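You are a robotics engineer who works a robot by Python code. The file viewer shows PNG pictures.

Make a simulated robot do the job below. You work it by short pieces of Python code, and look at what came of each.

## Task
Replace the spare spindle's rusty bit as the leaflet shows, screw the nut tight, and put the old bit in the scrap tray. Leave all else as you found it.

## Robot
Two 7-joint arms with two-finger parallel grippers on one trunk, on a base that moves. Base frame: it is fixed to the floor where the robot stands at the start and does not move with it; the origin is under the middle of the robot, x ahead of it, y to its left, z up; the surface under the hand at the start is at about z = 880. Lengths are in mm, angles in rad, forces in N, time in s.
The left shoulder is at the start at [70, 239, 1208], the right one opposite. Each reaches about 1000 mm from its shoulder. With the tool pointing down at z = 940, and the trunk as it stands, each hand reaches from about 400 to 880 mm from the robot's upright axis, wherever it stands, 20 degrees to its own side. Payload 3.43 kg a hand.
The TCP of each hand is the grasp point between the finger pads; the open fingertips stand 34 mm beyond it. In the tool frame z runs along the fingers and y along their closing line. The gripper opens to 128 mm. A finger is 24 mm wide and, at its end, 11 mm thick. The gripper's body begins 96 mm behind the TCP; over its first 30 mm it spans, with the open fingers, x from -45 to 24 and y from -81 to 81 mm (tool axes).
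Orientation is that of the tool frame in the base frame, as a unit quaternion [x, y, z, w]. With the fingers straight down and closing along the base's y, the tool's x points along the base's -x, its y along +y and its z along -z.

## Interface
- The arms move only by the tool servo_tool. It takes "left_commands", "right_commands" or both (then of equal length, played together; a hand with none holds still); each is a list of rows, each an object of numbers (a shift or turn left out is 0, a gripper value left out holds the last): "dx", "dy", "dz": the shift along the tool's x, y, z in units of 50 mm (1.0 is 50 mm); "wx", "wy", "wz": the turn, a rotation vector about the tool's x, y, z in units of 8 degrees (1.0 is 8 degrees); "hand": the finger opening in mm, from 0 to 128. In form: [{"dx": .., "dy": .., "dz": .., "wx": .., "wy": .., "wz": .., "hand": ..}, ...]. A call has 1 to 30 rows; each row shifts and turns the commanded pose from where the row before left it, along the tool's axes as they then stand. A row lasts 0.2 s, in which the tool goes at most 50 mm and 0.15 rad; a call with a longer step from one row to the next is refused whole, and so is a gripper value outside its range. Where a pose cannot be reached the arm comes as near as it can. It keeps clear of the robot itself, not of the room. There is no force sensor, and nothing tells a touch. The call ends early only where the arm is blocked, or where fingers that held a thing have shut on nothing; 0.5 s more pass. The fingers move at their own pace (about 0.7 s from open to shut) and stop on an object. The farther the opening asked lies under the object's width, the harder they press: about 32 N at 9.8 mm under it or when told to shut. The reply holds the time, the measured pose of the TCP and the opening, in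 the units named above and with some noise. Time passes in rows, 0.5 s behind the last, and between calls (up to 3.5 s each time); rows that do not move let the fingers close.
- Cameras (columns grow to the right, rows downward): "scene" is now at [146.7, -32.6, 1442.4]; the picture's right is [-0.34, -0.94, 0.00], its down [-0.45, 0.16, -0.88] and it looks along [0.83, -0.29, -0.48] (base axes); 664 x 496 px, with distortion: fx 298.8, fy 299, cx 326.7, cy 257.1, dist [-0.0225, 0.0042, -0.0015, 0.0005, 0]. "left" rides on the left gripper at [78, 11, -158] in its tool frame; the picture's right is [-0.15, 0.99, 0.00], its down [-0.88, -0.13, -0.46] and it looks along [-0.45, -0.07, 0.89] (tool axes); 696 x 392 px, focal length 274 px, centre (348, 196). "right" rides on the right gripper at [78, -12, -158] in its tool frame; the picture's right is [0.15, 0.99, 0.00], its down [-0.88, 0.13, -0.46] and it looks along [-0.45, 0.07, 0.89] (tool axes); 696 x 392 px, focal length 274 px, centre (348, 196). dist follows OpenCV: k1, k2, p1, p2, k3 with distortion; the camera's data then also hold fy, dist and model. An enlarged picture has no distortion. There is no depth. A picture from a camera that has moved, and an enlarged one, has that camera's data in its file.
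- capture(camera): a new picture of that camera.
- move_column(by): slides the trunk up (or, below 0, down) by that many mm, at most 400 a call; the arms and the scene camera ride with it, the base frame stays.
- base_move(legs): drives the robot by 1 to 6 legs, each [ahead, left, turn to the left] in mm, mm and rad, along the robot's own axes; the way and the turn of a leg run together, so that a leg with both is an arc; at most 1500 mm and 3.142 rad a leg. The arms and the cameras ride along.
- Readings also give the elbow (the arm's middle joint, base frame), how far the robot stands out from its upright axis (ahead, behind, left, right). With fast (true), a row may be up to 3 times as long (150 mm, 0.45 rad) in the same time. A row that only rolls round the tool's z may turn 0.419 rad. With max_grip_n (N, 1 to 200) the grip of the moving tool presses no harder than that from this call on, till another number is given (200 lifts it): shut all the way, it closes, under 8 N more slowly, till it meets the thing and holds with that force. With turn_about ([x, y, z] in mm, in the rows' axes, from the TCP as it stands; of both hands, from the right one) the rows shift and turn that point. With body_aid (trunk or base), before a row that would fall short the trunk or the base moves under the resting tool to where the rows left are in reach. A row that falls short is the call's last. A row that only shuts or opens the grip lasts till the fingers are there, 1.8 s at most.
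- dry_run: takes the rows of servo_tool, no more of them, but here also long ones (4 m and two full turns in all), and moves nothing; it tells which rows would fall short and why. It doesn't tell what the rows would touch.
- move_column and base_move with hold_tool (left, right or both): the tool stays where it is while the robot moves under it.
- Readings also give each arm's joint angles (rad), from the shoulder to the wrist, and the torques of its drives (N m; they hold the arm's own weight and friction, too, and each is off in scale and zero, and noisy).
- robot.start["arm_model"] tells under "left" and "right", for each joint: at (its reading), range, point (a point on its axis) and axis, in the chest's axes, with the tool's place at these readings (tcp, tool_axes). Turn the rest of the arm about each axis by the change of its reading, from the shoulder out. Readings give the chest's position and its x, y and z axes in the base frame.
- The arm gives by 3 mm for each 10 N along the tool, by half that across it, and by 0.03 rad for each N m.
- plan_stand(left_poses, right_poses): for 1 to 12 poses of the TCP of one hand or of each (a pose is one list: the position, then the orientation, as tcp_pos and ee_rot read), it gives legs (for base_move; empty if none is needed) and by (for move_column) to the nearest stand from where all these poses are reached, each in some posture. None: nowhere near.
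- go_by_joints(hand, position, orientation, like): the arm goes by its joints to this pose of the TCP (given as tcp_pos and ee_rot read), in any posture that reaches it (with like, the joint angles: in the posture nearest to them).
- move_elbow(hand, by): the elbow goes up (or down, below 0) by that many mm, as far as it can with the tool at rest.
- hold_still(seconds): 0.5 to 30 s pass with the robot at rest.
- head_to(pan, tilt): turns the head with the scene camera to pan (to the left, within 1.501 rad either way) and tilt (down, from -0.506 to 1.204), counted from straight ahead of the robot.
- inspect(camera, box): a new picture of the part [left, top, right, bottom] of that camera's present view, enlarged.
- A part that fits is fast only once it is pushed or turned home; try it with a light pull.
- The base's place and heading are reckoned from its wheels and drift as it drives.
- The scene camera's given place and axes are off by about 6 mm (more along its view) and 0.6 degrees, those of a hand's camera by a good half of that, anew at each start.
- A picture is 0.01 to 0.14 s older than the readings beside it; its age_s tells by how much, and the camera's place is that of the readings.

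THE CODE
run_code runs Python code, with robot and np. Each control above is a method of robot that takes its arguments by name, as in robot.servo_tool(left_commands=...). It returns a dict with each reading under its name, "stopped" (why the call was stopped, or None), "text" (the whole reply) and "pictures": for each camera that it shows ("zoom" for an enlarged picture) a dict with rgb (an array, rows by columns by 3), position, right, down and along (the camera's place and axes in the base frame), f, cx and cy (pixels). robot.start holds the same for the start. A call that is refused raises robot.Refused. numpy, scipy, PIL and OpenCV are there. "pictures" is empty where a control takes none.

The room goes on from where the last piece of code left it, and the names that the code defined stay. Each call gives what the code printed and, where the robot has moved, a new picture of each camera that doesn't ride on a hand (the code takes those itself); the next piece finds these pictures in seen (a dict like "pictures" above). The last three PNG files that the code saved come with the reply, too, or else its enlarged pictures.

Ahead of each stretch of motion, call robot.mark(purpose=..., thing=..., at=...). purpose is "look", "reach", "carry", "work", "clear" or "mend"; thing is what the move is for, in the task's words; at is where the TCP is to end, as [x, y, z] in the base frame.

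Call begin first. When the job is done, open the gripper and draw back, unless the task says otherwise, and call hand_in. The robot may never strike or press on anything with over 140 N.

Request:
begin()

```text
The code runs in /workdir/runs/start0.
clock: 0.0
left_tcp_pos: [595.8, 216.5, 1179.4]
left_ee_rot: [-0.001, 1.0, -0.001, -0.001]
left_finger_gap: 127.8
left_joint angles: [1.782, 0.661, -1.307, 1.684, -1.351, 1.936, -2.054]
left_joint torques: [24.99, -1.38, 10.13, -4.51, -0.19, -0.07, -0.08]
left_elbow: [416.1, 476.2, 1290.0]
right_tcp_pos: [458.0, -250.7, 1241.7]
right_ee_rot: [0.0, 1.0, 0.0, -0.001]
right_finger_gap: 128.1
right_joint angles: [1.908, 0.829, -1.19, 2.018, -1.052, 2.009, -1.791]
right_joint torques: [15.66, -2.02, 9.58, -4.16, -0.04, 0.09, -0.07]
right_elbow: [359.0, -536.0, 1322.7]
trunk travel left (down, up): [-688.0, 252.0]
robot x, y, heading: [0.6, -0.1, 0.003]
stands out: [650.0, 299.0, 558.0, 615.0]
chest position: [4.8, 0.8, 1207.2]
chest axes: [[1.0, 0.0, -0.0041], [0.0, 1.0, 0.0002], [0.0041, -0.0002, 1.0]]
head pan, tilt: [-0.342, 0.497]
at 0 s; pictures: scene
```

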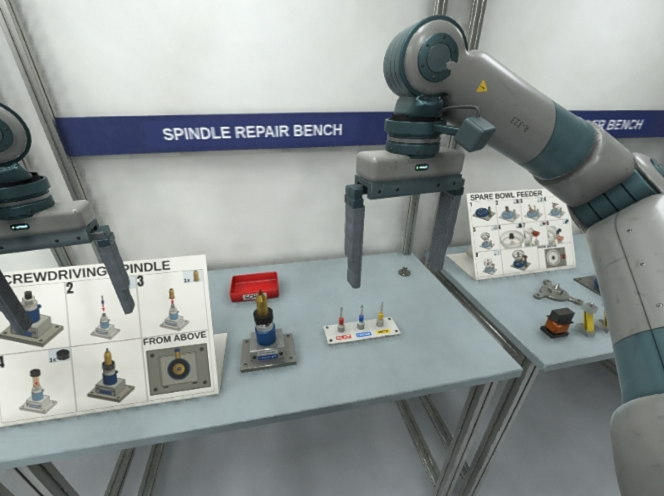

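```python
from PIL import Image
print(robot.start.keys())
print(robot.start['arm_model'])
r1=robot.inspect(camera="scene", box=[0,250,230,430])
r2=robot.inspect(camera="scene", box=[215,260,325,380])
r3=robot.inspect(camera="scene", box=[310,290,410,360])
for r in (r1,r2,r3):
    p=r['pictures']['zoom']; print({k:(v if k!='rgb' else v.shape) for k,v in p.items()})
```

```text
dict_keys(['stopped', 'text', 'clock', 'left_tcp_pos', 'left_ee_rot', 'left_finger_gap', 'left_joint angles', 'left_joint torques', 'left_elbow', 'right_tcp_pos', 'right_ee_rot', 'right_finger_gap', 'right_joint angles', 'right_joint torques', 'right_elbow', 'trunk travel left (down, up)', 'robot x, y, heading', 'stands out', 'chest position', 'chest axes', 'head pan, tilt', 'pictures', 'arm_model'])
{'left': {'at': [1.78146, 0.66148, -1.30725, 1.68494, -1.35019, 1.93487, -2.05425], 'range': [[-1.15192, 2.96706], [-0.40143, 2.56563], [-2.56563, 2.56563], [0.03491, 2.51327], [-2.86234, 2.86234], [-2.00713, 2.00713], [-3.00197, 3.00197]], 'point': [[65.1, 163.6, 0.6], [65.1, 239.7, 0.6], [164.2, 318.7, 22.2], [412.5, 478.0, 85.0], [486.0, 406.1, 130.5], [585.1, 216.9, 212.8], [585.5, 216.8, 157.8]], 'axis': [[0.0, -1.0, 0.0002], [-0.213, 0.0002, 0.977], [-0.7709, -0.6144, -0.168], [0.362, -0.2057, -0.9092], [-0.4328, 0.8267, -0.3594], [0.8848, 0.4659, 0.0062], [-0.0072, 0.0002, 1.0]], 'slides': [False, False, False, False, False, False, False], 'tcp': [586.8, 216.8, -23.2], 'tool_axes': [[-1.0, -0.0012, -0.0072], [-0.0012, 1.0, -0.0002], [0.0072, -0.0002, -1.0]]}, 'right': {'at': [1.90852, 0.82973, -1.18962, 2.0169, -1.05243, 2.00887, -1.79141], 'range': [[-1.15192, 2.96706], [-0.40143, 2.56563], [-2.56563, 2.56563], [0.03491, 2.51327], [-2.86234, 2.86234], [-2.00713, 2.00713], [-3.00197, 3.00197]],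 'point': [[65.1, -163.0, 0.7], [65.1, -239.2, 0.7], [146.8, -334.0, 29.8], [354.5, -534.8, 116.6], [401.6, -452.5, 177.2], [446.3, -250.2, 274.6], [446.7, -250.2, 219.6]], 'axis': [[0.0, -1.0, 0.0002], [0.3351, -0.0002, -0.9422], [0.636, -0.7377, 0.2264], [-0.5697, -0.251, 0.7826], [0.1953, 0.8837, 0.4255], [-0.9757, 0.2189, -0.0069], [0.007, -0.0002, -1.0]], 'slides': [False, False, False, False, False, False, False], 'tcp': [448.0, -250.3, 38.6], 'tool_axes': [[-1.0, 0.0, -0.007], [0.0, 1.0, -0.0002], [0.007, -0.0002, -1.0]]}}
{'position': array([ 146.7,  -32.6, 1442.4]), 'right': array([-0.3351, -0.9422,  0.0011]), 'down': array([-0.4525,  0.1598, -0.8773]), 'along': array([ 0.8264, -0.2945, -0.4799]), 'f': 801.6, 'cx': 913.3, 'cy': 18.8, 'age_s': 0.039, 'rgb': (498, 664, 3)}
{'position': array([ 146.7,  -32.6, 1442.4]), 'right': array([-0.3351, -0.9422,  0.0011]), 'down': array([-0.4525,  0.1598, -0.8773]), 'along': array([ 0.8264, -0.2945, -0.4799]), 'f': 1229.0, 'cx': 567.1, 'cy': -12.0, 'age_s': 0.039, 'rgb': (498, 664, 3)}
{'position': array([ 146.7,  -32.6, 1442.4]), 'right': array([-0.3351, -0.9422,  0.0011]), 'down': array([-0.4525,  0.1598, -0.8773]), 'along': array([ 0.8264, -0.2945, -0.4799]), 'f': 1973.4, 'cx': 110.8, 'cy': -201.3, 'age_s': 0.039, 'rgb': (498, 664, 3)}
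at 0 s; pictures: 002_zoom.png, 003_zoom.png, 004_zoom.png
```

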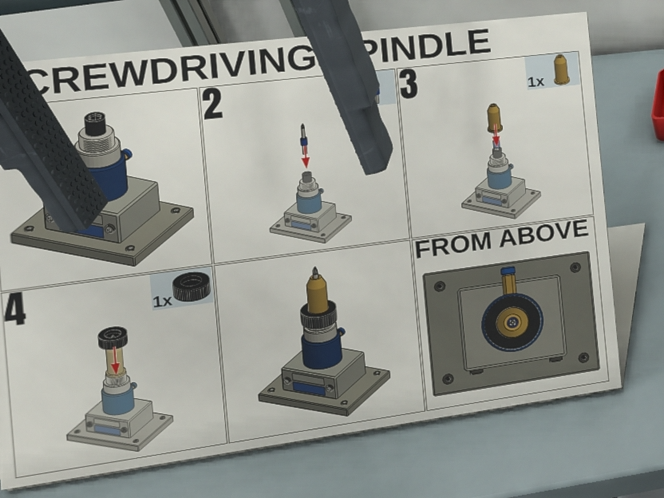

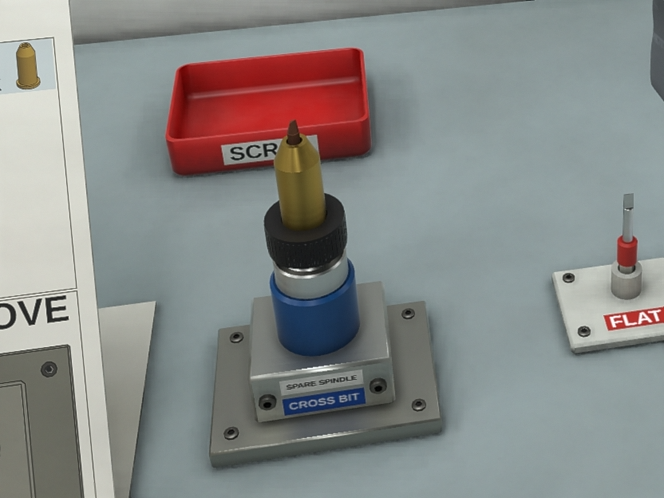

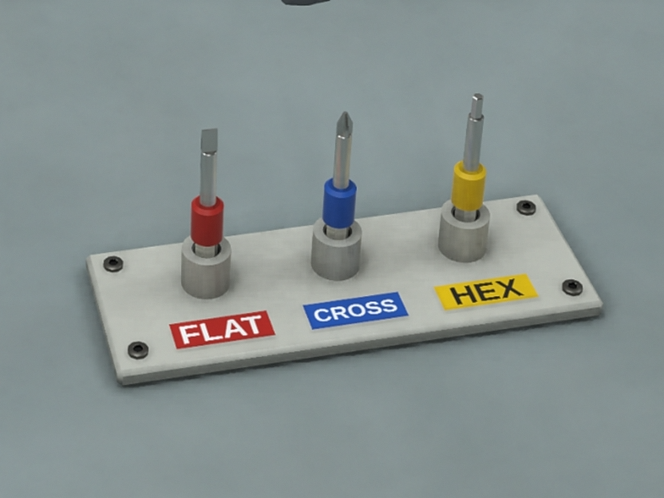

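```python
r1=robot.inspect(camera="scene", box=[0,275,75,355])
r2=robot.inspect(camera="scene", box=[65,270,140,350])
r3=robot.inspect(camera="scene", box=[135,262,215,342])
```

```text
at 0 s; pictures: 005_zoom.png, 006_zoom.png, 007_zoom.png
```

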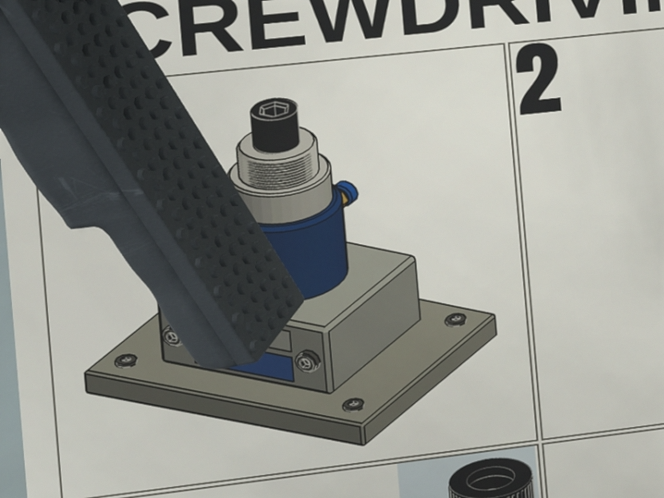

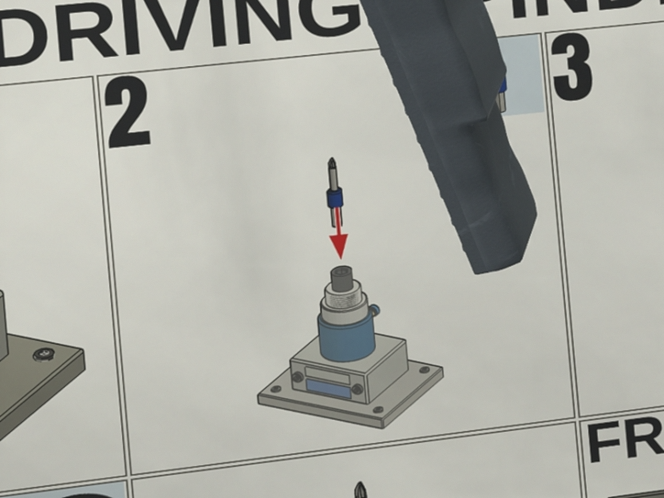

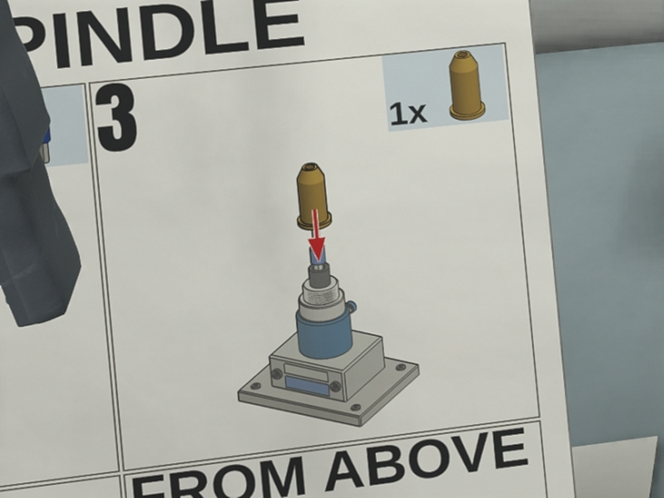

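```python
r1=robot.inspect(camera="scene", box=[0,345,80,425])
r2=robot.inspect(camera="scene", box=[70,335,150,415])
r3=robot.inspect(camera="scene", box=[140,325,220,405])
```

```text
at 0 s; pictures: 008_zoom.png, 009_zoom.png, 010_zoom.png
```

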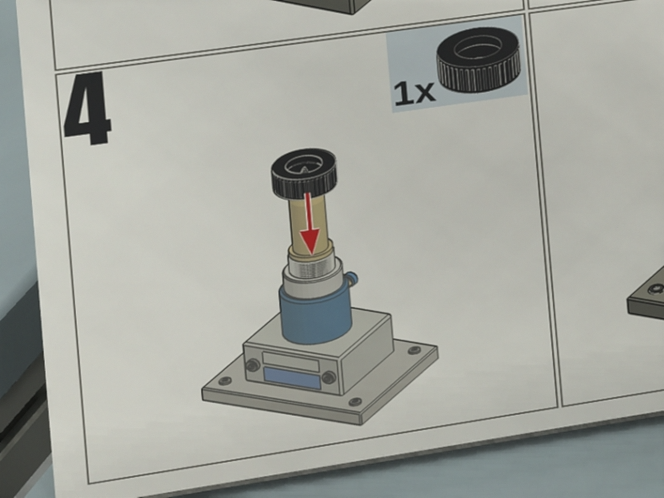

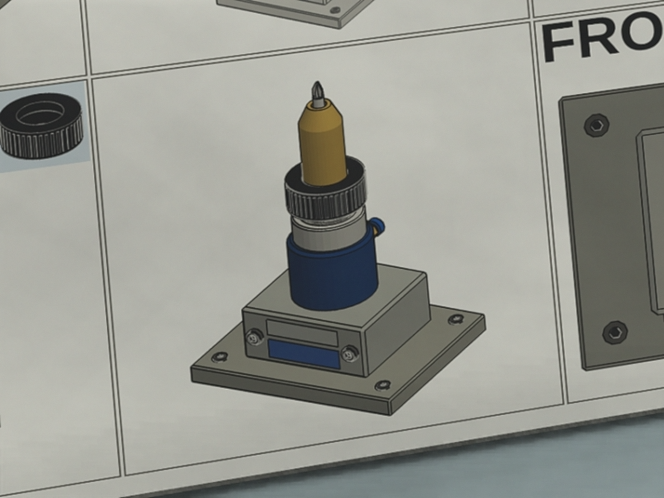

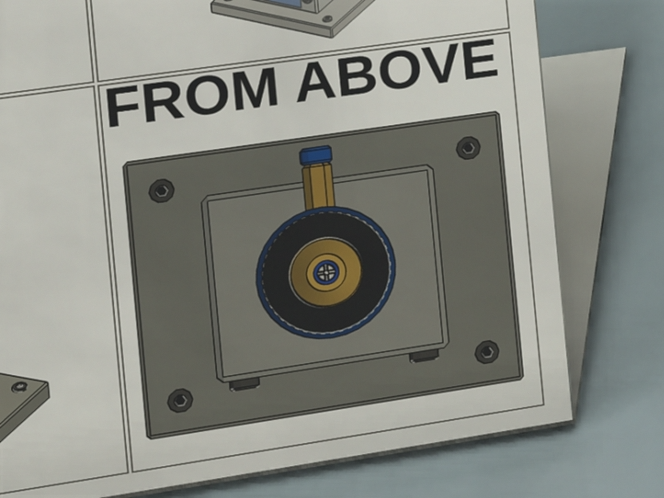

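```python
cl=robot.capture(camera="left"); cr=robot.capture(camera="right")
for c,n in((cl,'left'),(cr,'right')):
    p=c['pictures'][n]; print({k:(v if k!='rgb' else v.shape) for k,v in p.items()})
    Image.fromarray(p['rgb']).save(n+'0.png')
```

```text
{'position': array([ 518.7,  228.2, 1337.3]), 'right': array([ 1.448e-01,  9.895e-01, -2.000e-04]), 'down': array([ 0.8813, -0.1288,  0.4545]), 'along': array([ 0.4497, -0.0659, -0.8908]), 'f': 274.5, 'cx': 348.0, 'cy': 196.0, 'age_s': 0.04, 'rgb': (392, 696, 3)}
{'position': array([ 380.9, -262. , 1399.3]), 'right': array([-0.1452,  0.9894,  0.0012]), 'down': array([0.8807, 0.1287, 0.4559]), 'along': array([ 0.4508,  0.0672, -0.89  ]), 'f': 274.5, 'cx': 348.0, 'cy': 196.0, 'age_s': 0.051, 'rgb': (392, 696, 3)}
at 0 s; pictures: left0.png, right0.png
```

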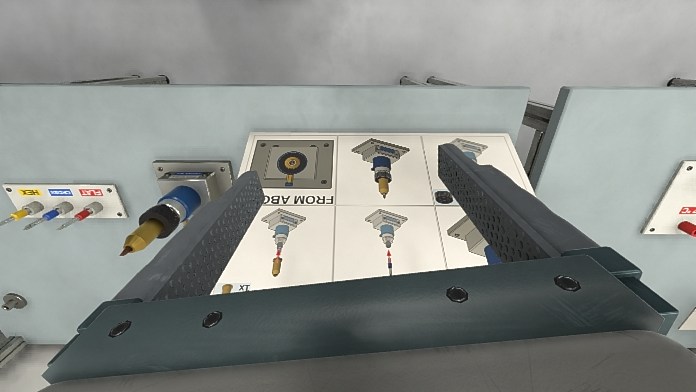

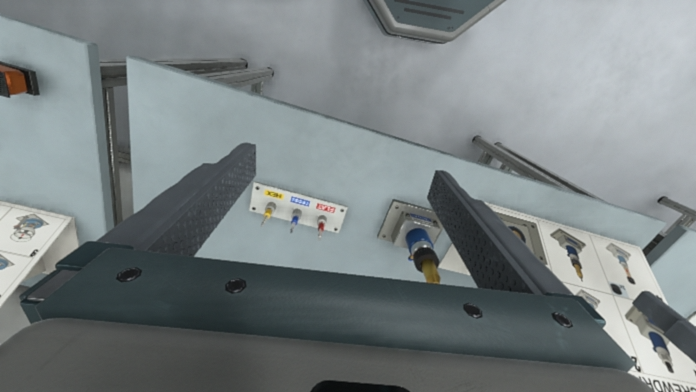

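```python
import cv2
from scipy.spatial.transform import Rotation as Rot
np.set_printoptions(precision=3,suppress=True)
def ray(p,u,v):
    if 'dist' in p and p['dist'] is not None:
        K=np.array([[p['f'],0,p['cx']],[0,p.get('fy',p['f']),p['cy']],[0,0,1]])
        x,y=cv2.undistortPoints(np.array([[[u,v]]],float),K,np.array(p['dist'],float))[0,0]
    else:
        x=(u-p['cx'])/p['f']; y=(v-p['cy'])/p['f']
    d=np.array(p['along'])+x*np.array(p['right'])+y*np.array(p['down'])
    return np.array(p['position'],float), d/np.linalg.norm(d)
def onz(p,u,v,z):
    o,d=ray(p,u,v); return o+d*(z-o[2])/d[2]
def tri(obs):
    A=np.zeros((3,3));b=np.zeros(3);rs=[]
    for p,u,v in obs:
        o,d=ray(p,u,v);M=np.eye(3)-np.outer(d,d);A+=M;b+=M@o;rs.append((o,M))
    X=np.linalg.solve(A,b)
    return X,np.array([np.linalg.norm(M@(X-o)) for o,M in rs])
def proj(p,X):
    d=np.array(X,float)-p['position']; z=d@p['along']
    return np.stack([p['cx']+p['f']*(d@p['right'])/z, p['cy']+p['f']*(d@p['down'])/z],-1)
def zoom(cam,box,name=None):
    r=robot.inspect(camera=cam,box=[int(round(b)) for b in box]); p=r['pictures']['zoom']
    p['rd']={k:r[k] for k in r if k not in('pictures','text')}
    if name: Image.fromarray(p['rgb']).save(name+'.png')
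    return p
zs=zoom('scene',[225,282,305,378],'zs')
zl=zoom('left',[105,150,245,265],'zl')
zr=zoom('right',[365,190,475,290],'zr')
for p in (zs,zl,zr): print(p['f'],p['cx'],p['cy'],p['rgb'].shape)
print(zs['rd'])
```

```text
1534.5 650.8 -128.2 (498, 664, 3)
935.8 937.7 156.8 (392, 696, 3)
1076.1 65.8 23.5 (392, 696, 3)
{'stopped': None, '5.14 times; it has an f, cx and cy of its own': ''}
at 0 s; pictures: zs.png, zl.png, zr.png
```

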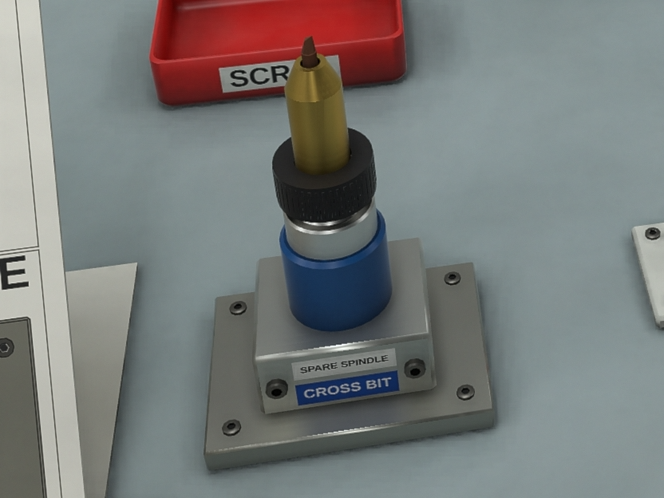

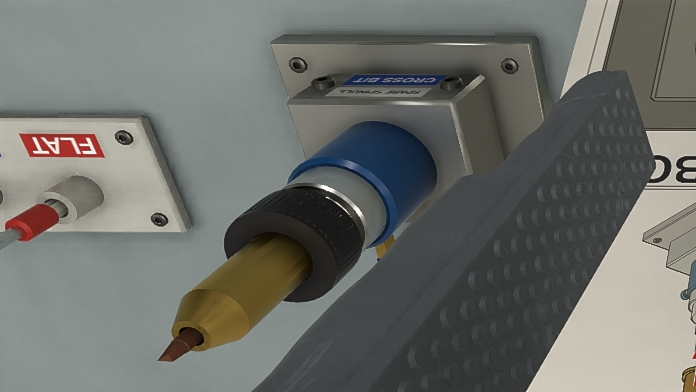

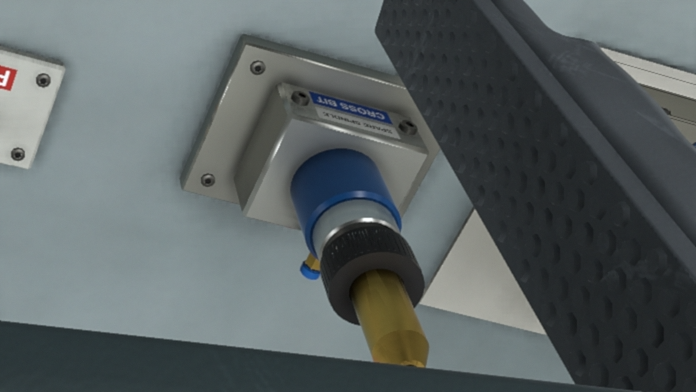

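```python
print('FR',tri([(zs,465,391),(zl,298,65),(zr,257,67)]))
print('FL',tri([(zs,232,427),(zl,510,65)]))
print('BR',tri([(zs,452,277),(zr,208,180)]))
print('tip',tri([(zs,310,37),(zl,159,360)]))
print('rack BL',tri([(zs,653,233),(zl,159,219),(zr,17,154)]))
print('boltR',tri([(zs,415,370),(zl,322,81),(zr,300,97)]))
print('boltL',tri([(zs,276,390),(zl,452,82),(zr,407,127)]))
ks=zoom('scene',[318,292,405,356],'ks')
kl=zoom('left',[0,170,135,245],'kl')
kr=zoom('right',[240,178,355,245],'kr')
```

```text
FR (array([ 645.822, -119.126,  896.347]), array([2.833, 3.296, 0.874]))
FL (array([663.019, -16.069, 891.933]), array([3.885, 3.885]))
BR (array([ 718.956, -131.382,  900.601]), array([0.857, 0.857]))
tip (array([ 691.413,  -76.024, 1074.864]), array([0.204, 0.204]))
rack BL (array([ 721.851, -238.736,  892.226]), array([1.16 , 2.575, 1.482]))
boltR (array([650.629, -97.921, 913.242]), array([2.577, 3.177, 1.54 ]))
boltL (array([661.203, -36.626, 911.669]), array([3.355, 3.751, 1.886]))
at 0 s; pictures: ks.png, kl.png, kr.png
```

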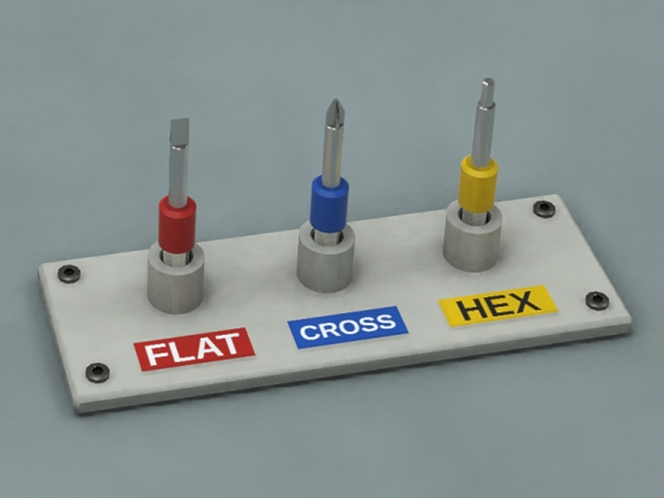

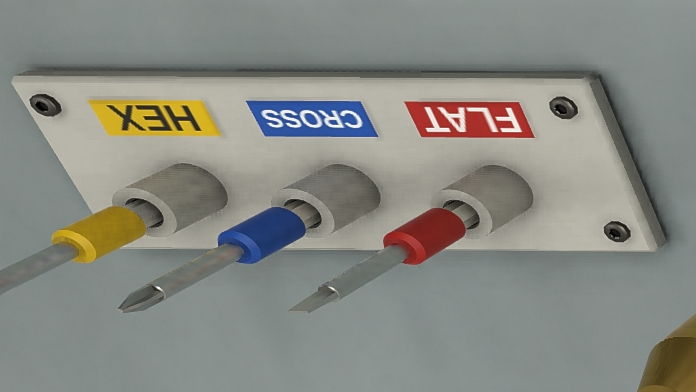

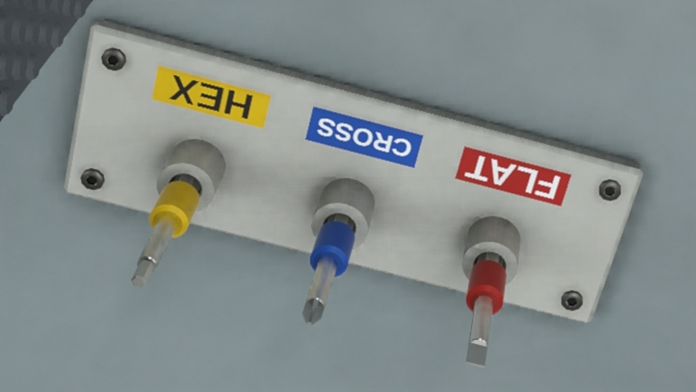

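```python
OBS={
'sFR':[(zs,465,391),(zl,298,65),(zr,257,67)],
'sFL':[(zs,232,427),(zl,510,65)],
'sBR':[(zs,452,277),(zr,208,180)],
'tip':[(zs,310,37),(zl,159,360)],
'boltR':[(zs,415,370),(zl,322,81),(zr,300,97)],
'boltL':[(zs,276,390),(zl,452,82),(zr,407,127)],
'rBL':[(ks,69,273),(kl,616,231),(kr,571,299)],
'rFL':[(ks,97,372),(kl,563,106),(kr,609,189)],
'rFR':[(ks,597,300),(kl,44,104),(kr,113,58)],
'rBR':[(ks,544,208),(kr,92,179)],
'xtip':[(ks,336,98),(kl,119,309),(kr,311,322)],
'ftip':[(ks,180,119),(kl,299,310),(kr,476,364)],
'htip':[(ks,488,81),(kr,138,281)],
}
for k,o in OBS.items(): print(k,*tri(o))
for p in (zs,ks): p['cam']='scene'
for p in (zl,kl): p['cam']='left'
for p in (zr,kr): p['cam']='right'
from scipy.optimize import least_squares
def corr(p,c):
    B=np.stack([p['right'],p['down'],p['along']],1)
    B2=B@Rot.from_rotvec(c[3:6]).as_matrix()
    q=dict(p); q['position']=np.array(p['position'])+B@c[:3]; q['right'],q['down'],q['along']=B2.T
    return q
CAMS=['scene','left','right']
def bundle(OBS):
    keys=list(OBS)
    x0=np.concatenate([np.zeros(18)]+[tri(OBS[k])[0] for k in keys])
    def res(x):
        r=[]
        for i,k in enumerate(keys):
            X=x[18+3*i:21+3*i]
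            for p,u,v in OBS[k]:
                j=CAMS.index(p['cam']); q=corr(p,x[6*j:6*j+6])
                r+=list((proj(q,X)-[u,v])/p['f']/0.001)
        for j,s in enumerate((1,.55,.55)):
            r+=list(x[6*j:6*j+3]/(s*np.array([3.5,3.5,6]))); r+=list(x[6*j+3:6*j+6]/(s*0.007))
        return np.array(r)
    s=least_squares(res,x0,x_scale='jac')
    C=np.linalg.inv(s.jac.T@s.jac); sd=np.sqrt(np.diag(C))
    cal={c:s.x[6*j:6*j+6] for j,c in enumerate(CAMS)}
    P={k:s.x[18+3*i:21+3*i] for i,k in enumerate(keys)}
    print('cost',s.cost,len(s.fun)); 
    for c in cal: print(c,cal[c][:3],cal[c][3:]*57.3)
    for i,k in enumerate(keys): print(k,P[k].round(1),sd[18+3*i:21+3*i].round(1))
    return cal,P
cal,P=bundle(OBS)
```

```text
sFR [ 645.822 -119.126  896.347] [2.833 3.296 0.874]
sFL [663.019 -16.069 891.933] [3.885 3.885]
sBR [ 718.956 -131.382  900.601] [0.857 0.857]
tip [ 691.413  -76.024 1074.864] [0.204 0.204]
boltR [650.629 -97.921 913.242] [2.577 3.177 1.54 ]
boltL [661.203 -36.626 911.669] [3.355 3.751 1.886]
rBL [ 721.634 -238.596  892.438] [1.285 2.406 1.15 ]
rFL [ 671.804 -230.724  892.956] [1.92  3.073 1.199]
rFR [ 644.313 -406.936  894.629] [2.485 2.846 2.057]
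rBR [ 698.606 -417.185  890.539] [1.333 1.333]
xtip [ 689.738 -323.108  971.206] [1.273 1.94  1.205]
ftip [ 698.732 -269.621  970.103] [0.69  1.99  1.322]
htip [ 687.65  -380.03   965.833] [1.118 1.118]
cost 6.906762918005242 86
scene [ -0.498  -2.374 -13.638] [-0.098 -0.066  0.224]
left [-0.989  0.654  3.82 ] [-0.162 -0.057 -0.028]
right [ 0.734 -0.316  0.99 ] [ 0.06   0.13  -0.101]
sFR [ 646.1 -116.8  895.4] [2.7 2.1 4.3]
sFL [662.1 -12.  894.6] [2.7 2.  4.4]
sBR [ 720.9 -127.9  896.3] [3.6 2.3 4.9]
tip [ 690.8  -71.8 1077.5] [2.6 2.  3.1]
boltR [650.8 -95.4 912.8] [2.7 2.1 4.2]
boltL [661.  -33.8 911.7] [2.7 2.  4.2]
rBL [ 721.9 -236.7  891.9] [3.3 2.7 4.7]
rFL [ 672.3 -229.   891.7] [3.  2.6 4.6]
rFR [ 645.4 -407.2  891.9] [3.2 3.8 5.2]
rBR [ 696.8 -415.5  890. ] [4.3 4.1 6.2]
xtip [ 690.6 -322.1  969.8] [3.2 3.  4.2]
ftip [ 699.4 -268.1  969.2] [3.1 2.6 4.1]
htip [ 684.3 -377.7  967.5] [3.9 3.5 5.1]
at 0 s; pictures: none, as the robot has not moved
```

```python
def C(p): return corr(p,cal[p['cam']])
def zoom(cam,box,name=None):
    r=robot.inspect(camera=cam,box=[int(round(b)) for b in box]); p=r['pictures']['zoom']; p['cam']=cam
    if name: Image.fromarray(p['rgb']).save(name+'.png')
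    return p
def crop(p,box,s,name,grid=20,rings=(),pts=(),gamma=1.0):
    l,t,r,b=box
    im=p['rgb'][t:b,l:r]
    if gamma!=1: im=(255*(im/255.)**gamma).astype(np.uint8)
    im=cv2.resize(im,None,fx=s,fy=s,interpolation=cv2.INTER_CUBIC)
    T=lambda uv:(np.asarray(uv)-[l,t]+0.5)*s-0.5
    if grid:
        for u in range((l//grid+1)*grid,r,grid):
            x=int(round(T([u,0])[0])); cv2.line(im,(x,0),(x,8),(255,255,0),1); cv2.putText(im,str(u),(x-12,20),0,0.4,(255,255,0),1)
            for v in range((t//grid+1)*grid,b,grid):
                cv2.circle(im,tuple(int(round(a)) for a in T([u,v])),1,(255,255,0),-1)
        for v in range((t//grid+1)*grid,b,grid):
            y=int(round(T([0,v])[1])); cv2.line(im,(0,y),(8,y),(255,255,0),1); cv2.putText(im,str(v),(10,y+4),0,0.4,(255,255,0),1)
    for uv in rings:
        cv2.polylines(im,[(T(uv)*16).astype(np.int32)],False,(0,255,0),1,cv2.LINE_AA,4)
    for uv in pts:
        cv2.drawMarker(im,tuple(int(round(a)) for a in T(uv)),(255,0,255),cv2.MARKER_CROSS,12,1)
    Image.fromarray(im).save(name+'.png')
def ring(c,r,n=73):
    a=np.linspace(0,2*np.pi,n); return np.array(c)+r*np.stack([np.cos(a),np.sin(a),0*a],1)
def sil(p,u,v,ax):
    o,d=ray(p,u,v); t=(np.array(ax)-o[:2])@d[:2]/(d[:2]@d[:2]); X=o+t*d
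    e=X[:2]-ax
    return round(float(np.sign(d[0]*e[1]-d[1]*e[0])*np.linalg.norm(e)),1),round(float(X[2]),1)
crop(zs,(240,20,420,280),4,'a',gamma=0.7)
crop(zl,(140,110,450,380),4,'b',gamma=0.7)
crop(ks,(280,85,380,300),5,'c')
```

```text
at 0 s; pictures: a.png, b.png, c.png
```

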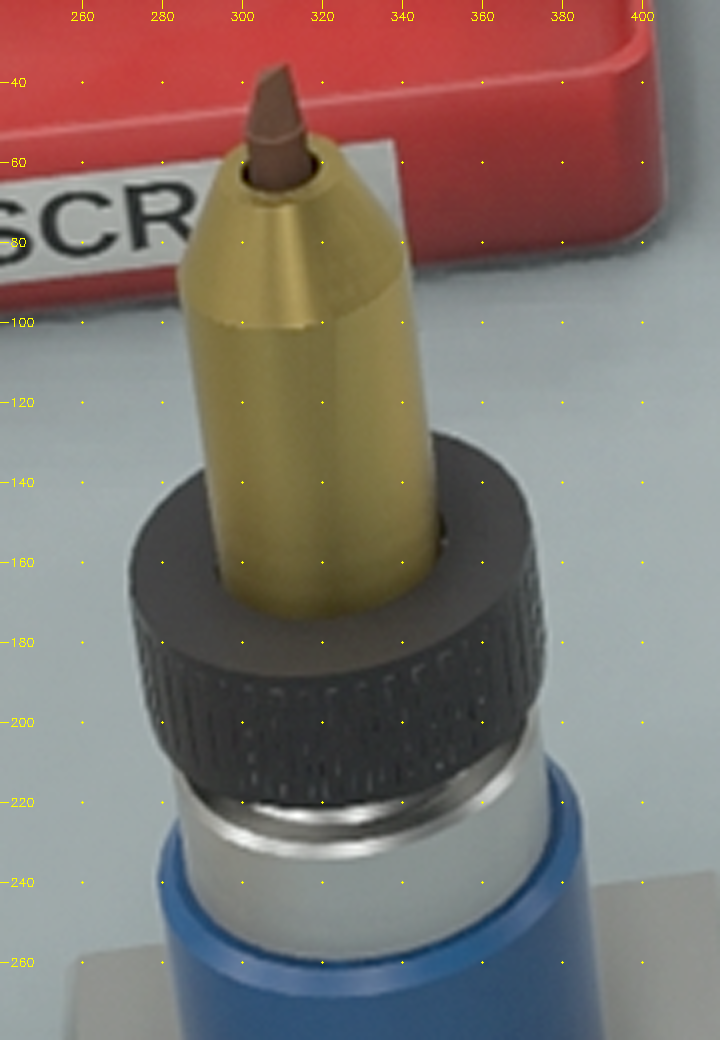

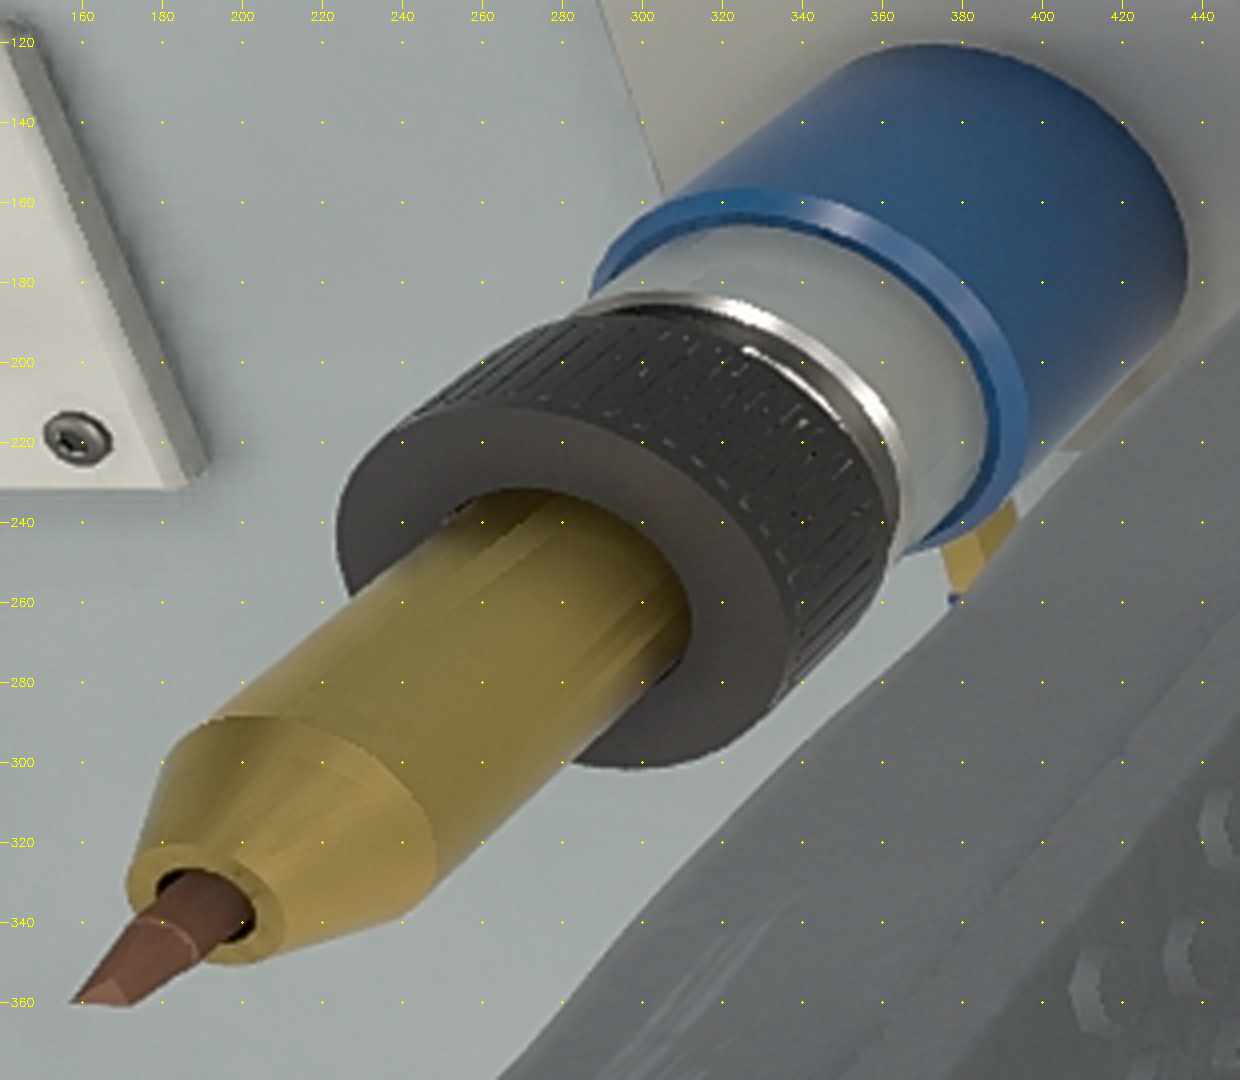

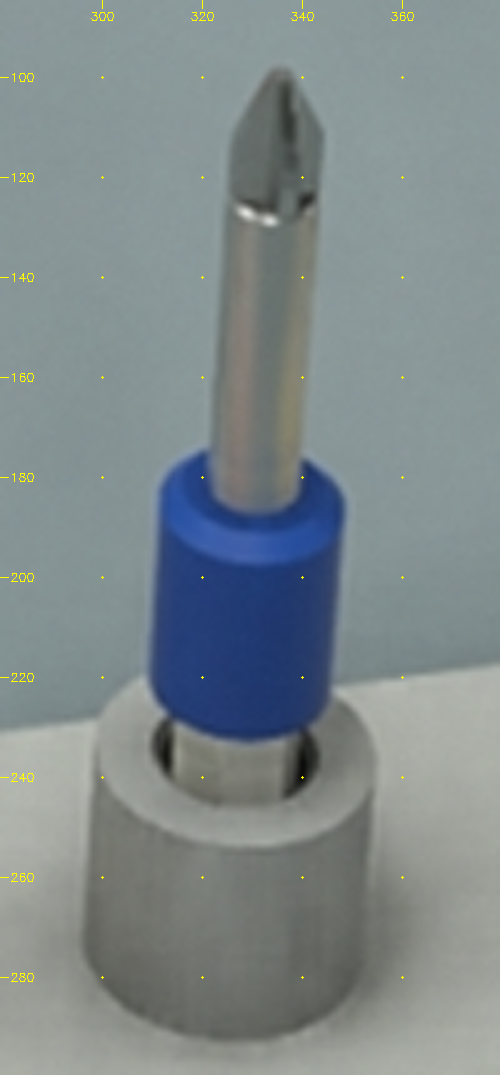

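```python
def U(p,box,s,pts): return [(p,box[0]+(x+.5)/s-.5,box[1]+(y+.5)/s-.5) for x,y in pts]
A_=lambda pts:U(zs,(240,20),4,pts); B_=lambda pts:U(zl,(140,110),4,pts)
CIRC={
'nut_top':A_([(130,580),(200,470),(440,432),(530,520),(310,677),(450,640),(180,650)])+B_([(337,530),(400,430),(500,405),(650,450),(760,550),(795,650),(740,740),(640,768)]),
'nut_in':A_([(218,580),(310,619),(400,600),(446,540)])+B_([(450,515),(530,487),(630,520),(692,615),(670,680)]),
'nut_bot':A_([(165,750),(250,798),(330,804),(450,770),(535,690)])+B_([(570,320),(660,315),(780,365),(870,460),(895,540)]),
'sl_sh':A_([(180,280),(220,318),(290,327),(370,300),(408,255)])+B_([(200,722),(280,715),(380,770),(437,860)]),
'sl_top':A_([(225,175),(280,205),(337,165),(310,132)])+B_([(127,885),(175,843),(250,870),(286,925),(240,965)]),
'sl_hole':A_([(242,175),(280,192),(319,165)])+B_([(157,885),(190,868),(240,885),(256,917),(235,942)]),
'silver':A_([(200,810),(320,857),(450,830),(535,735)])+B_([(600,302),(680,290),(800,340),(890,430),(915,500)]),
'blue':A_([(160,880),(230,975),(350,995),(500,945),(582,830)])+B_([(592,285),(650,210),(760,187),(900,235),(1000,330),(1028,430),(980,525)]),
}
def fitc(obs,x0):
    q=[(C(p),u,v) for p,u,v in obs]
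    f=lambda x:[np.linalg.norm(onz(p,u,v,x[2])[:2]-x[:2])-x[3] for p,u,v in q]
    s=least_squares(f,x0); return s.x.round(1),np.abs(s.fun).max().round(2)
for (k,o),z,r in zip(CIRC.items(),(1015,1015,995,1050,1063,1063,990,975),(23,13,23,12,6,4,22,26)): print(k,*fitc(o,[691,-71,z,r]))
Cc=lambda pts:U(ks,(280,85),5,pts)
ax=P['xtip'][:2]
for n,pts in dict(tip=[(280,67)],shafttop=[(225,205),(318,205)],shaftbot=[(212,490),(301,490)],coltop=[(160,505),(345,515)],colbot=[(150,675),(332,690)],cuptop=[(95,755),(377,770)],hole=[(153,750),(319,760)],cupbot=[(83,945),(365,960)],hexx=[(172,770),(300,770)]).items():
    print(n,[sil(C(p),u,v,ax) for p,u,v in Cc(pts)])
print('table', onz(C(zs),209,472,880), onz(C(zs),206,453,892))
ts=zoom('scene',[220,262,290,312],'ts')
```

```text
nut_top [ 691.6  -70.3 1012.4   22.1] 0.41
nut_in [ 691.5  -70.3 1012.7   12.8] 0.37
nut_bot [691.6 -69.6 994.8  22.4] 0.83
sl_sh [ 690.9  -70.3 1052.6   12.3] 0.5
sl_top [ 691.2  -70.2 1064.2    6.6] 0.72
sl_hole [ 691.1  -70.1 1064.1    4.2] 0.21
silver [691.5 -70.6 985.5  20.2] 0.65
blue [691.4 -70.1 968.9  23.9] 0.31
tip [(-0.1, 970.2)]
shafttop [(3.0, 958.0), (-3.3, 958.7)]
shaftbot [(2.6, 933.0), (-3.5, 933.7)]
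coltop [(6.2, 931.3), (-6.7, 931.9)]
colbot [(6.1, 915.9), (-6.6, 916.1)]
cuptop [(9.6, 908.2), (-10.2, 909.3)]
hole [(5.6, 909.1), (-6.1, 909.6)]
cupbot [(9.7, 890.5), (-10.4, 891.7)]
hexx [(4.2, 907.4), (-4.8, 908.5)]
table [653.826   0.766 880.   ] [654.031   0.404 892.   ]
at 0 s; pictures: ts.png
```

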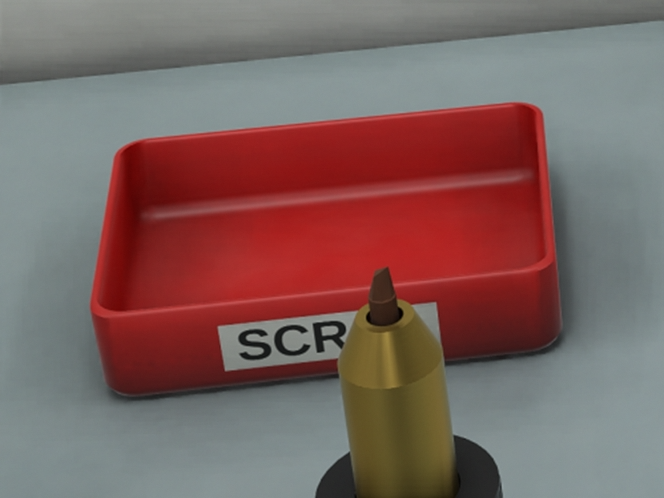

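```python
S0=robot.start['pictures']['scene']; S0['cam']='scene'
L0=cl['pictures']['left']; L0['cam']='left'; R0=cr['pictures']['right']; R0['cam']='right'
print([k for k in S0])
for n,uv in dict(FLb=(112,394),FRb=(560,346)).items(): print(n,onz(C(ts),*uv,882))
for z in (905,910,915):
    print(z,[onz(C(ts),*uv,z).round(0) for uv in [(92,316),(556,266),(543,100),(117,143)]])
print('back edge',onz(C(ts),0,85,882),onz(C(ts),663,20,882))
print('front edge',onz(C(S0),200,425,882),onz(C(S0),520,368,882))
print('leaf BR',tri([(C(S0),219,391),(C(L0),249,132)]))
a=tri([(C(S0),148,400),(C(L0),337,136)]);print(a)
b=tri([(C(S0),142,340),(C(L0),337,206)]);print(b)
c=tri([(C(S0),219,391),(C(L0),249,132)])
n=np.cross(b[0]-a[0],c[0]-a[0]); o,d=ray(C(S0),205,254); print('leaf TR',o+d*((a[0]-o)@n)/(d@n))
print('small thing',onz(C(S0),404,274,882))

def Rdown(yaw): return Rot.from_euler('z',yaw)*Rot.from_quat([0,1,0,0])
def rows_to(p0,R0_,poses):
    rows=[];p=np.array(p0,float);R=R0_
    for q in poses:
        p1,R1=np.array(q[0],float),q[1]
        d=R.inv().apply(p1-p)/50; w=np.degrees((R.inv()*R1).as_rotvec())/8
        r=dict(dx=d[0],dy=d[1],dz=d[2],wx=w[0],wy=w[1],wz=w[2]); r={k:float(v) for k,v in r.items()}
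        if len(q)>2 and q[2] is not None: r['hand']=float(q[2])
        rows.append(r);p,R=p1,R1
    return rows
st=robot.start
for yaw in (-0.9,-1.3,-1.6):
    ps=[([691,-70,1130],Rdown(yaw)),([691,-70,1024],Rdown(yaw))]+[([691,-70,1024],Rdown(yaw+0.4*i)) for i in range(1,16)]
    r=robot.dry_run(left_commands=rows_to(st['left_tcp_pos'],Rot.from_quat(st['left_ee_rot']),ps)); print(yaw,r['text'])
```

```text
['position', 'right', 'down', 'along', 'f', 'cx', 'cy', 'fy', 'dist', 'model', 'age_s', 'rgb', 'cam']
FLb [938.071   1.485 882.   ]
FRb [ 914.    -142.833  882.   ]
905 [array([951.,   3., 905.]), array([ 928., -146.,  905.]), array([1035., -163.,  905.]), array([1058.,  -12.,  905.])]
910 [array([944.,   3., 910.]), array([ 920., -145.,  910.]), array([1027., -162.,  910.]), array([1050.,  -12.,  910.])]
915 [array([936.,   3., 915.]), array([ 913., -144.,  915.]), array([1019., -161.,  915.]), array([1042.,  -12.,  915.])]
back edge [1156.68    28.493  882.   ] [1118.255 -227.249  882.   ]
front edge [550.775  90.593 882.   ] [ 441.734 -621.882  882.   ]
leaf BR (array([607.955,  51.135, 893.641]), array([1.494, 1.494]))
(array([633.688, 191.616, 895.272]), array([0.332, 0.332]))
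(array([704.406, 184.463, 998.175]), array([0.713, 0.713]))
leaf TR [ 776.455   31.295 1139.527]
small thing [ 899.871 -593.23   882.   ]
-0.9 left hand would fall short: row 2 (row 2: joint 7 at its end (1 is at the shoulder); short by 105.0 mm and 0.017 rad; another posture of the arm reaches the last pose; with body_aid the robot looks for a place from which the rows are in reach)
-1.3 left hand would fall short: row 1, 2, 3 (row 1: joint 7 at its end (1 is at the shoulder); short by 78.0 mm and 0.332 rad; another posture of the arm reaches the last pose; with body_aid the robot looks for a place from which the rows are in reach)
-1.6 left hand would fall short: row 1, 2, 3, 4 (row 1: joint 7 at its end (1 is at the shoulder); short by 116.0 mm and 0.593 rad; another posture of the arm reaches the last pose; with body_aid the robot looks for a place from which the rows are in reach)
at 0 s; pictures: scene
```

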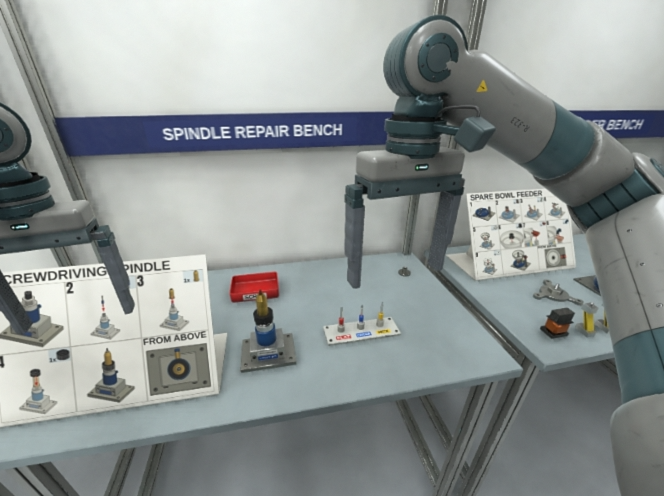

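```python
f1=zoom('left',[195,150,311,215]); f2=zoom('left',[395,125,511,190])
f3=zoom('right',[180,125,296,190]); f4=zoom('right',[390,155,506,220])
Image.fromarray(np.vstack([np.hstack([f1['rgb'],f2['rgb']]),np.hstack([f3['rgb'],f4['rgb']])])).save('a.png')
print(cl['text']); print(cl.keys())
for p in (L0,zl,kl,f1,f2): print(p['position'],p['along'].round(4).tolist())
for yaw in (-0.6,-0.7):
    ps=[([691,-70,1130],Rdown(yaw)),([691,-70,1024],Rdown(yaw))]+[([691,-70,1024],Rdown(yaw+0.4*i)) for i in range(1,16)]
    r=robot.dry_run(left_commands=rows_to(st['left_tcp_pos'],Rot.from_quat(st['left_ee_rot']),ps)); print(yaw,r['text'])
```

```text
taken
dict_keys(['stopped', 'text', 'taken', 'pictures'])
[ 518.7  228.2 1337.3] [0.4497, -0.0659, -0.8908]
[ 518.7  228.2 1337.3] [0.4497, -0.0659, -0.8908]
[ 518.7  228.2 1337.3] [0.4497, -0.0659, -0.8908]
[ 518.7  228.2 1337.3] [0.4497, -0.0659, -0.8908]
[ 518.7  228.2 1337.3] [0.4497, -0.0659, -0.8908]
-0.6 every row is in reach
-0.7 every row is in reach
at 0 s; pictures: scene, a.png
```

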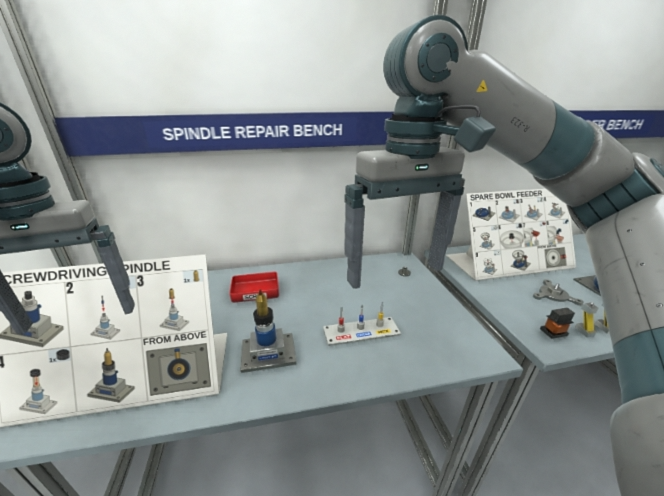

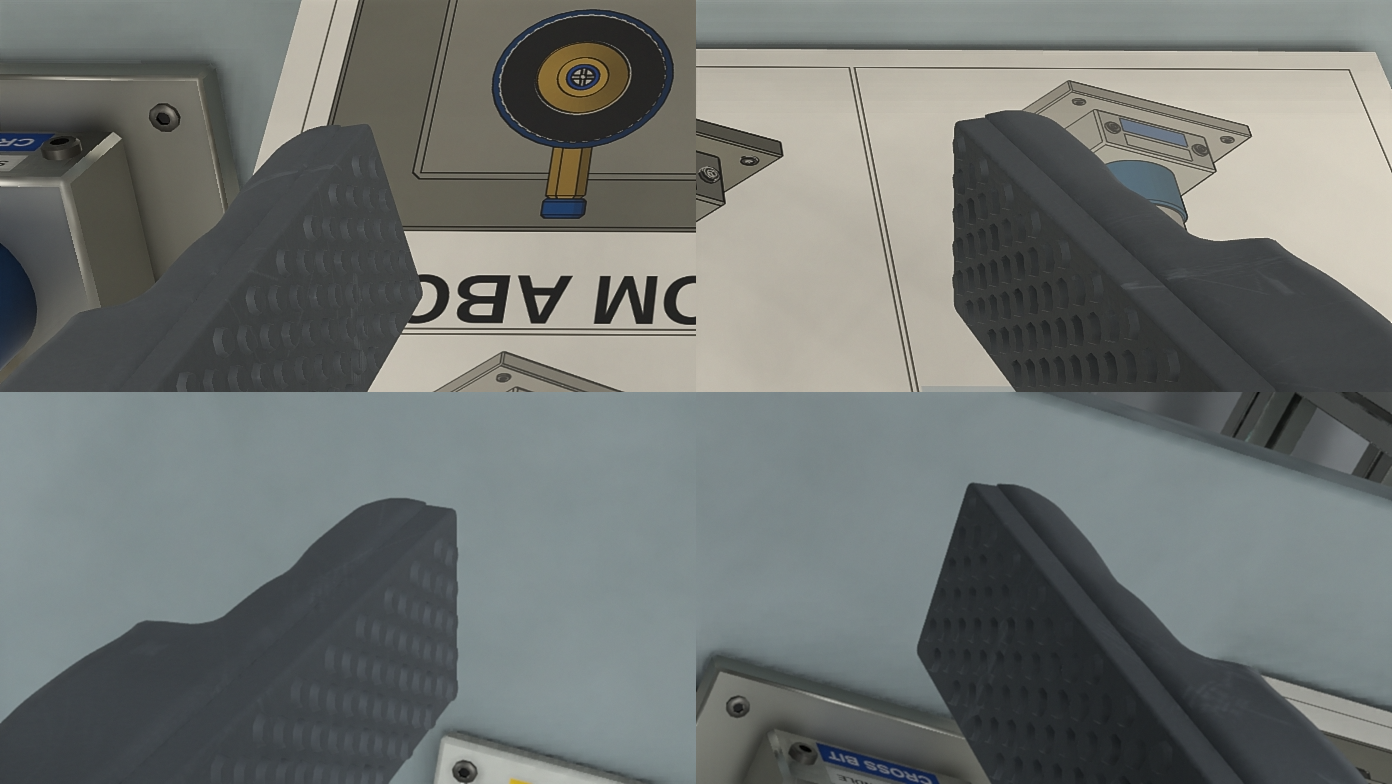

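```python
MOUNT={}
for h,p in (('left',L0),('right',R0)):
    R=Rot.from_quat(st[h+'_ee_rot']); t=np.array(st[h+'_tcp_pos'])
    MOUNT[h]=dict(position=R.inv().apply(p['position']-t),right=R.inv().apply(p['right']),down=R.inv().apply(p['down']),along=R.inv().apply(p['along']))
    print(h,{k:v.round(4).tolist() for k,v in MOUNT[h].items()})
def intool(p):
    q=dict(p); q.update(MOUNT[p['cam']]); return q
FING=[(f1,371,125,1,-1,127.9),(f1,421,297,-1,-1,127.9),(f2,260,122,1,1,127.9),(f2,259,305,-1,1,127.9),
      (f3,456,118,1,-1,128),(f3,457,302,-1,-1,128),(f4,274,92,1,1,128),(f4,222,260,-1,1,128)]
for p,u,v,sx,sy,g in FING: print(p['cam'],sx,sy,onz(intool(p),u,v,34),onz(C(intool(p)),u,v,34))

CMD={h:[np.array(st[h+'_tcp_pos'],float),Rot.from_quat(st[h+'_ee_rot']),128.] for h in('left','right')}
LAST=st
def yawof(R):
    x=-R.apply([1,0,0]); return float(np.arctan2(x[1],x[0]))
def show(r,hs=('left','right')):
    print('t',r.get('clock'),'stopped',r['stopped'],'chest',r.get('chest position'))
    for h in hs:
        R=Rot.from_quat(r[h+'_ee_rot'])
        print(h,'pos',r[h+'_tcp_pos'],'err',(np.array(r[h+'_tcp_pos'])-CMD[h][0]).round(1),'roterr',(R*CMD[h][1].inv()).as_rotvec().round(3),'yaw',round(yawof(R),3),'gap',r[h+'_finger_gap'])
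        print('   q',r[h+'_joint angles'],'tau',r[h+'_joint torques'],'elbow',r[h+'_elbow'])
def play(left=None,right=None,dry=False,quiet=False,**kw):
    global LAST
    a={}; D={'left':left,'right':right}; D={h:list(v) for h,v in D.items() if v}
    n=max(len(v) for v in D.values())
    for h,ps in D.items():
        ps+= [ps[-1]]*(n-len(ps))
        a[h+'_commands']=rows_to(CMD[h][0],CMD[h][1],ps)
    if dry:
        r=robot.dry_run(**a); print('dry',n,r['text']); return r
    r=robot.servo_tool(**a,**kw); LAST=r
    for h,ps in D.items():
        CMD[h][0]=np.array(ps[-1][0],float); CMD[h][1]=ps[-1][1]
        for q in ps:
            if len(q)>2 and q[2] is not None: CMD[h][2]=q[2]
    if not quiet: show(r,list(D))
    if r['stopped']: print(r['text']); raise RuntimeError('stopped: '+str(r['stopped']))
    return r
def ease(n,ramp=2):
    v=np.minimum(1,np.minimum(np.arange(n)+.7,n-.3-np.arange(n))/(ramp+.4)); s=np.cumsum(v); return s/s[-1]
def path(h,pts,R1=None,hand=None,step=40,rstep=0.13,blend=40,rwin=(0,1),hwin=(0,1),start=None,rv=None,ramp=2):
    """flowing path through pts with rounded corners; turn and finger opening are spread along it"""
    p0,R0_,g0=start if start is not None else CMD[h]
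    W=[np.array(p0,float)]+[np.array(p,float) for p in pts]; Q=[W[0]]
    for i in range(1,len(W)-1):
        a,b,c=W[i-1],W[i],W[i+1]; la,lc=np.linalg.norm(a-b),np.linalg.norm(c-b)
        bl=blend[i-1] if hasattr(blend,'__len__') else blend
        pa=b+(a-b)/la*min(bl,la*(0.95 if i==1 else .5)); pc=b+(c-b)/lc*min(bl,lc*(0.95 if i==len(W)-2 else .5))
        Q+=[(1-t)**2*pa+2*t*(1-t)*b+t*t*pc for t in np.linspace(0,1,15)]
    Q=np.array(Q+[W[-1]]); s=np.r_[0,np.cumsum(np.linalg.norm(np.diff(Q,axis=0),axis=1))]; L=s[-1]
    if rv is None: rv=((R1 if R1 is not None else R0_)*R0_.inv()).as_rotvec()
    rv=np.array(rv,float); win=lambda e,w:np.clip((e-w[0])/(w[1]-w[0]),0,1)
    for n in range(1,200):
        e=ease(n,ramp)
        if np.diff(np.r_[0,e]).max()*L<=step and np.diff(np.r_[0,win(e,rwin)]).max()*np.linalg.norm(rv)<=rstep: break
    return [(np.array([np.interp(t*L,s,Q[:,k]) for k in range(3)]),Rot.from_rotvec(rv*win(t,rwin))*R0_,None if hand is None else g0+(hand-g0)*win(t,hwin)) for t in e]
```

```text
left {'position': [77.3924, 11.5388, -157.7687], 'right': [-0.1468, 0.9892, -0.0021], 'down': [-0.8801, -0.1315, -0.456], 'along': [-0.4513, -0.065, 0.89]}
right {'position': [77.415, -11.3, -157.4455], 'right': [0.1452, 0.9894, -0.0009], 'down': [-0.8798, 0.1287, -0.4577], 'along': [-0.4526, 0.0672, 0.8891]}
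left 1 -1 [ 11.321 -66.871  34.   ] [  9.643 -67.321  34.   ]
left -1 -1 [-13.116 -67.564  34.   ] [-14.466 -68.031  34.   ]
left 1 1 [11.091 67.632 34.   ] [ 9.483 65.149 34.   ]
left -1 1 [-12.843  67.551  34.   ] [-14.104  65.087  34.   ]
right 1 -1 [ 11.42  -67.938  34.   ] [ 11.843 -66.471  34.   ]
right -1 -1 [-12.573 -67.969  34.   ] [-11.991 -66.431  34.   ]
right 1 1 [10.972 64.93  34.   ] [11.695 65.646 34.   ]
right -1 1 [-12.928  65.031  34.   ] [-12.064  65.796  34.   ]
at 0 s; pictures: none, as the robot has not moved
```

```python
AX=np.array([691.4,-70.3])
ps=path('left',[[*AX,1130]],Rdown(-0.65),hand=76)
r=play(left=ps,dry=True)
assert 'every row' in r['text']
robot.mark(purpose='reach',thing='nut',at=[691.4,-70.3,1024])
r=play(left=ps)
def cap(cam,name=None):
    p=robot.capture(camera=cam)['pictures'][cam]; p['cam']=cam
    if name: Image.fromarray(p['rgb']).save(name+'.png')
    return p
def zat(cam,X,w=116,name=None,full=None):
    full=full or cap(cam); u,v=proj(C(full),X); h=w*(392/696 if cam!='scene' else 0.75)
    H,W=full['rgb'].shape[:2]; u=np.clip(u,w/2,W-w/2); v=np.clip(v,h/2,H-h/2)
    return zoom(cam,[u-w/2,v-h/2,u+w/2,v+h/2],name)
L1=cap('left','a'); L1z=zat('left',[*AX,960],220,'b',L1); rL1=r
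```

```text
dry 10 every row is in reach
t 3.5 stopped None chest [5.0, -1.9, 1208.0]
left pos [691.2, -72.4, 1131.8] err [-0.2 -2.1  1.8] roterr [ 0.002 -0.007  0.001] yaw -0.649 gap 75.0
   q [1.803, -0.026, -1.515, 0.981, -1.414, 1.737, -2.765] tau [29.8, 2.69, 9.21, -4.4, -0.16, -0.02, -0.11] elbow [489.0, 194.6, 1309.9]
at 4 s; pictures: scene, a.png, b.png
```

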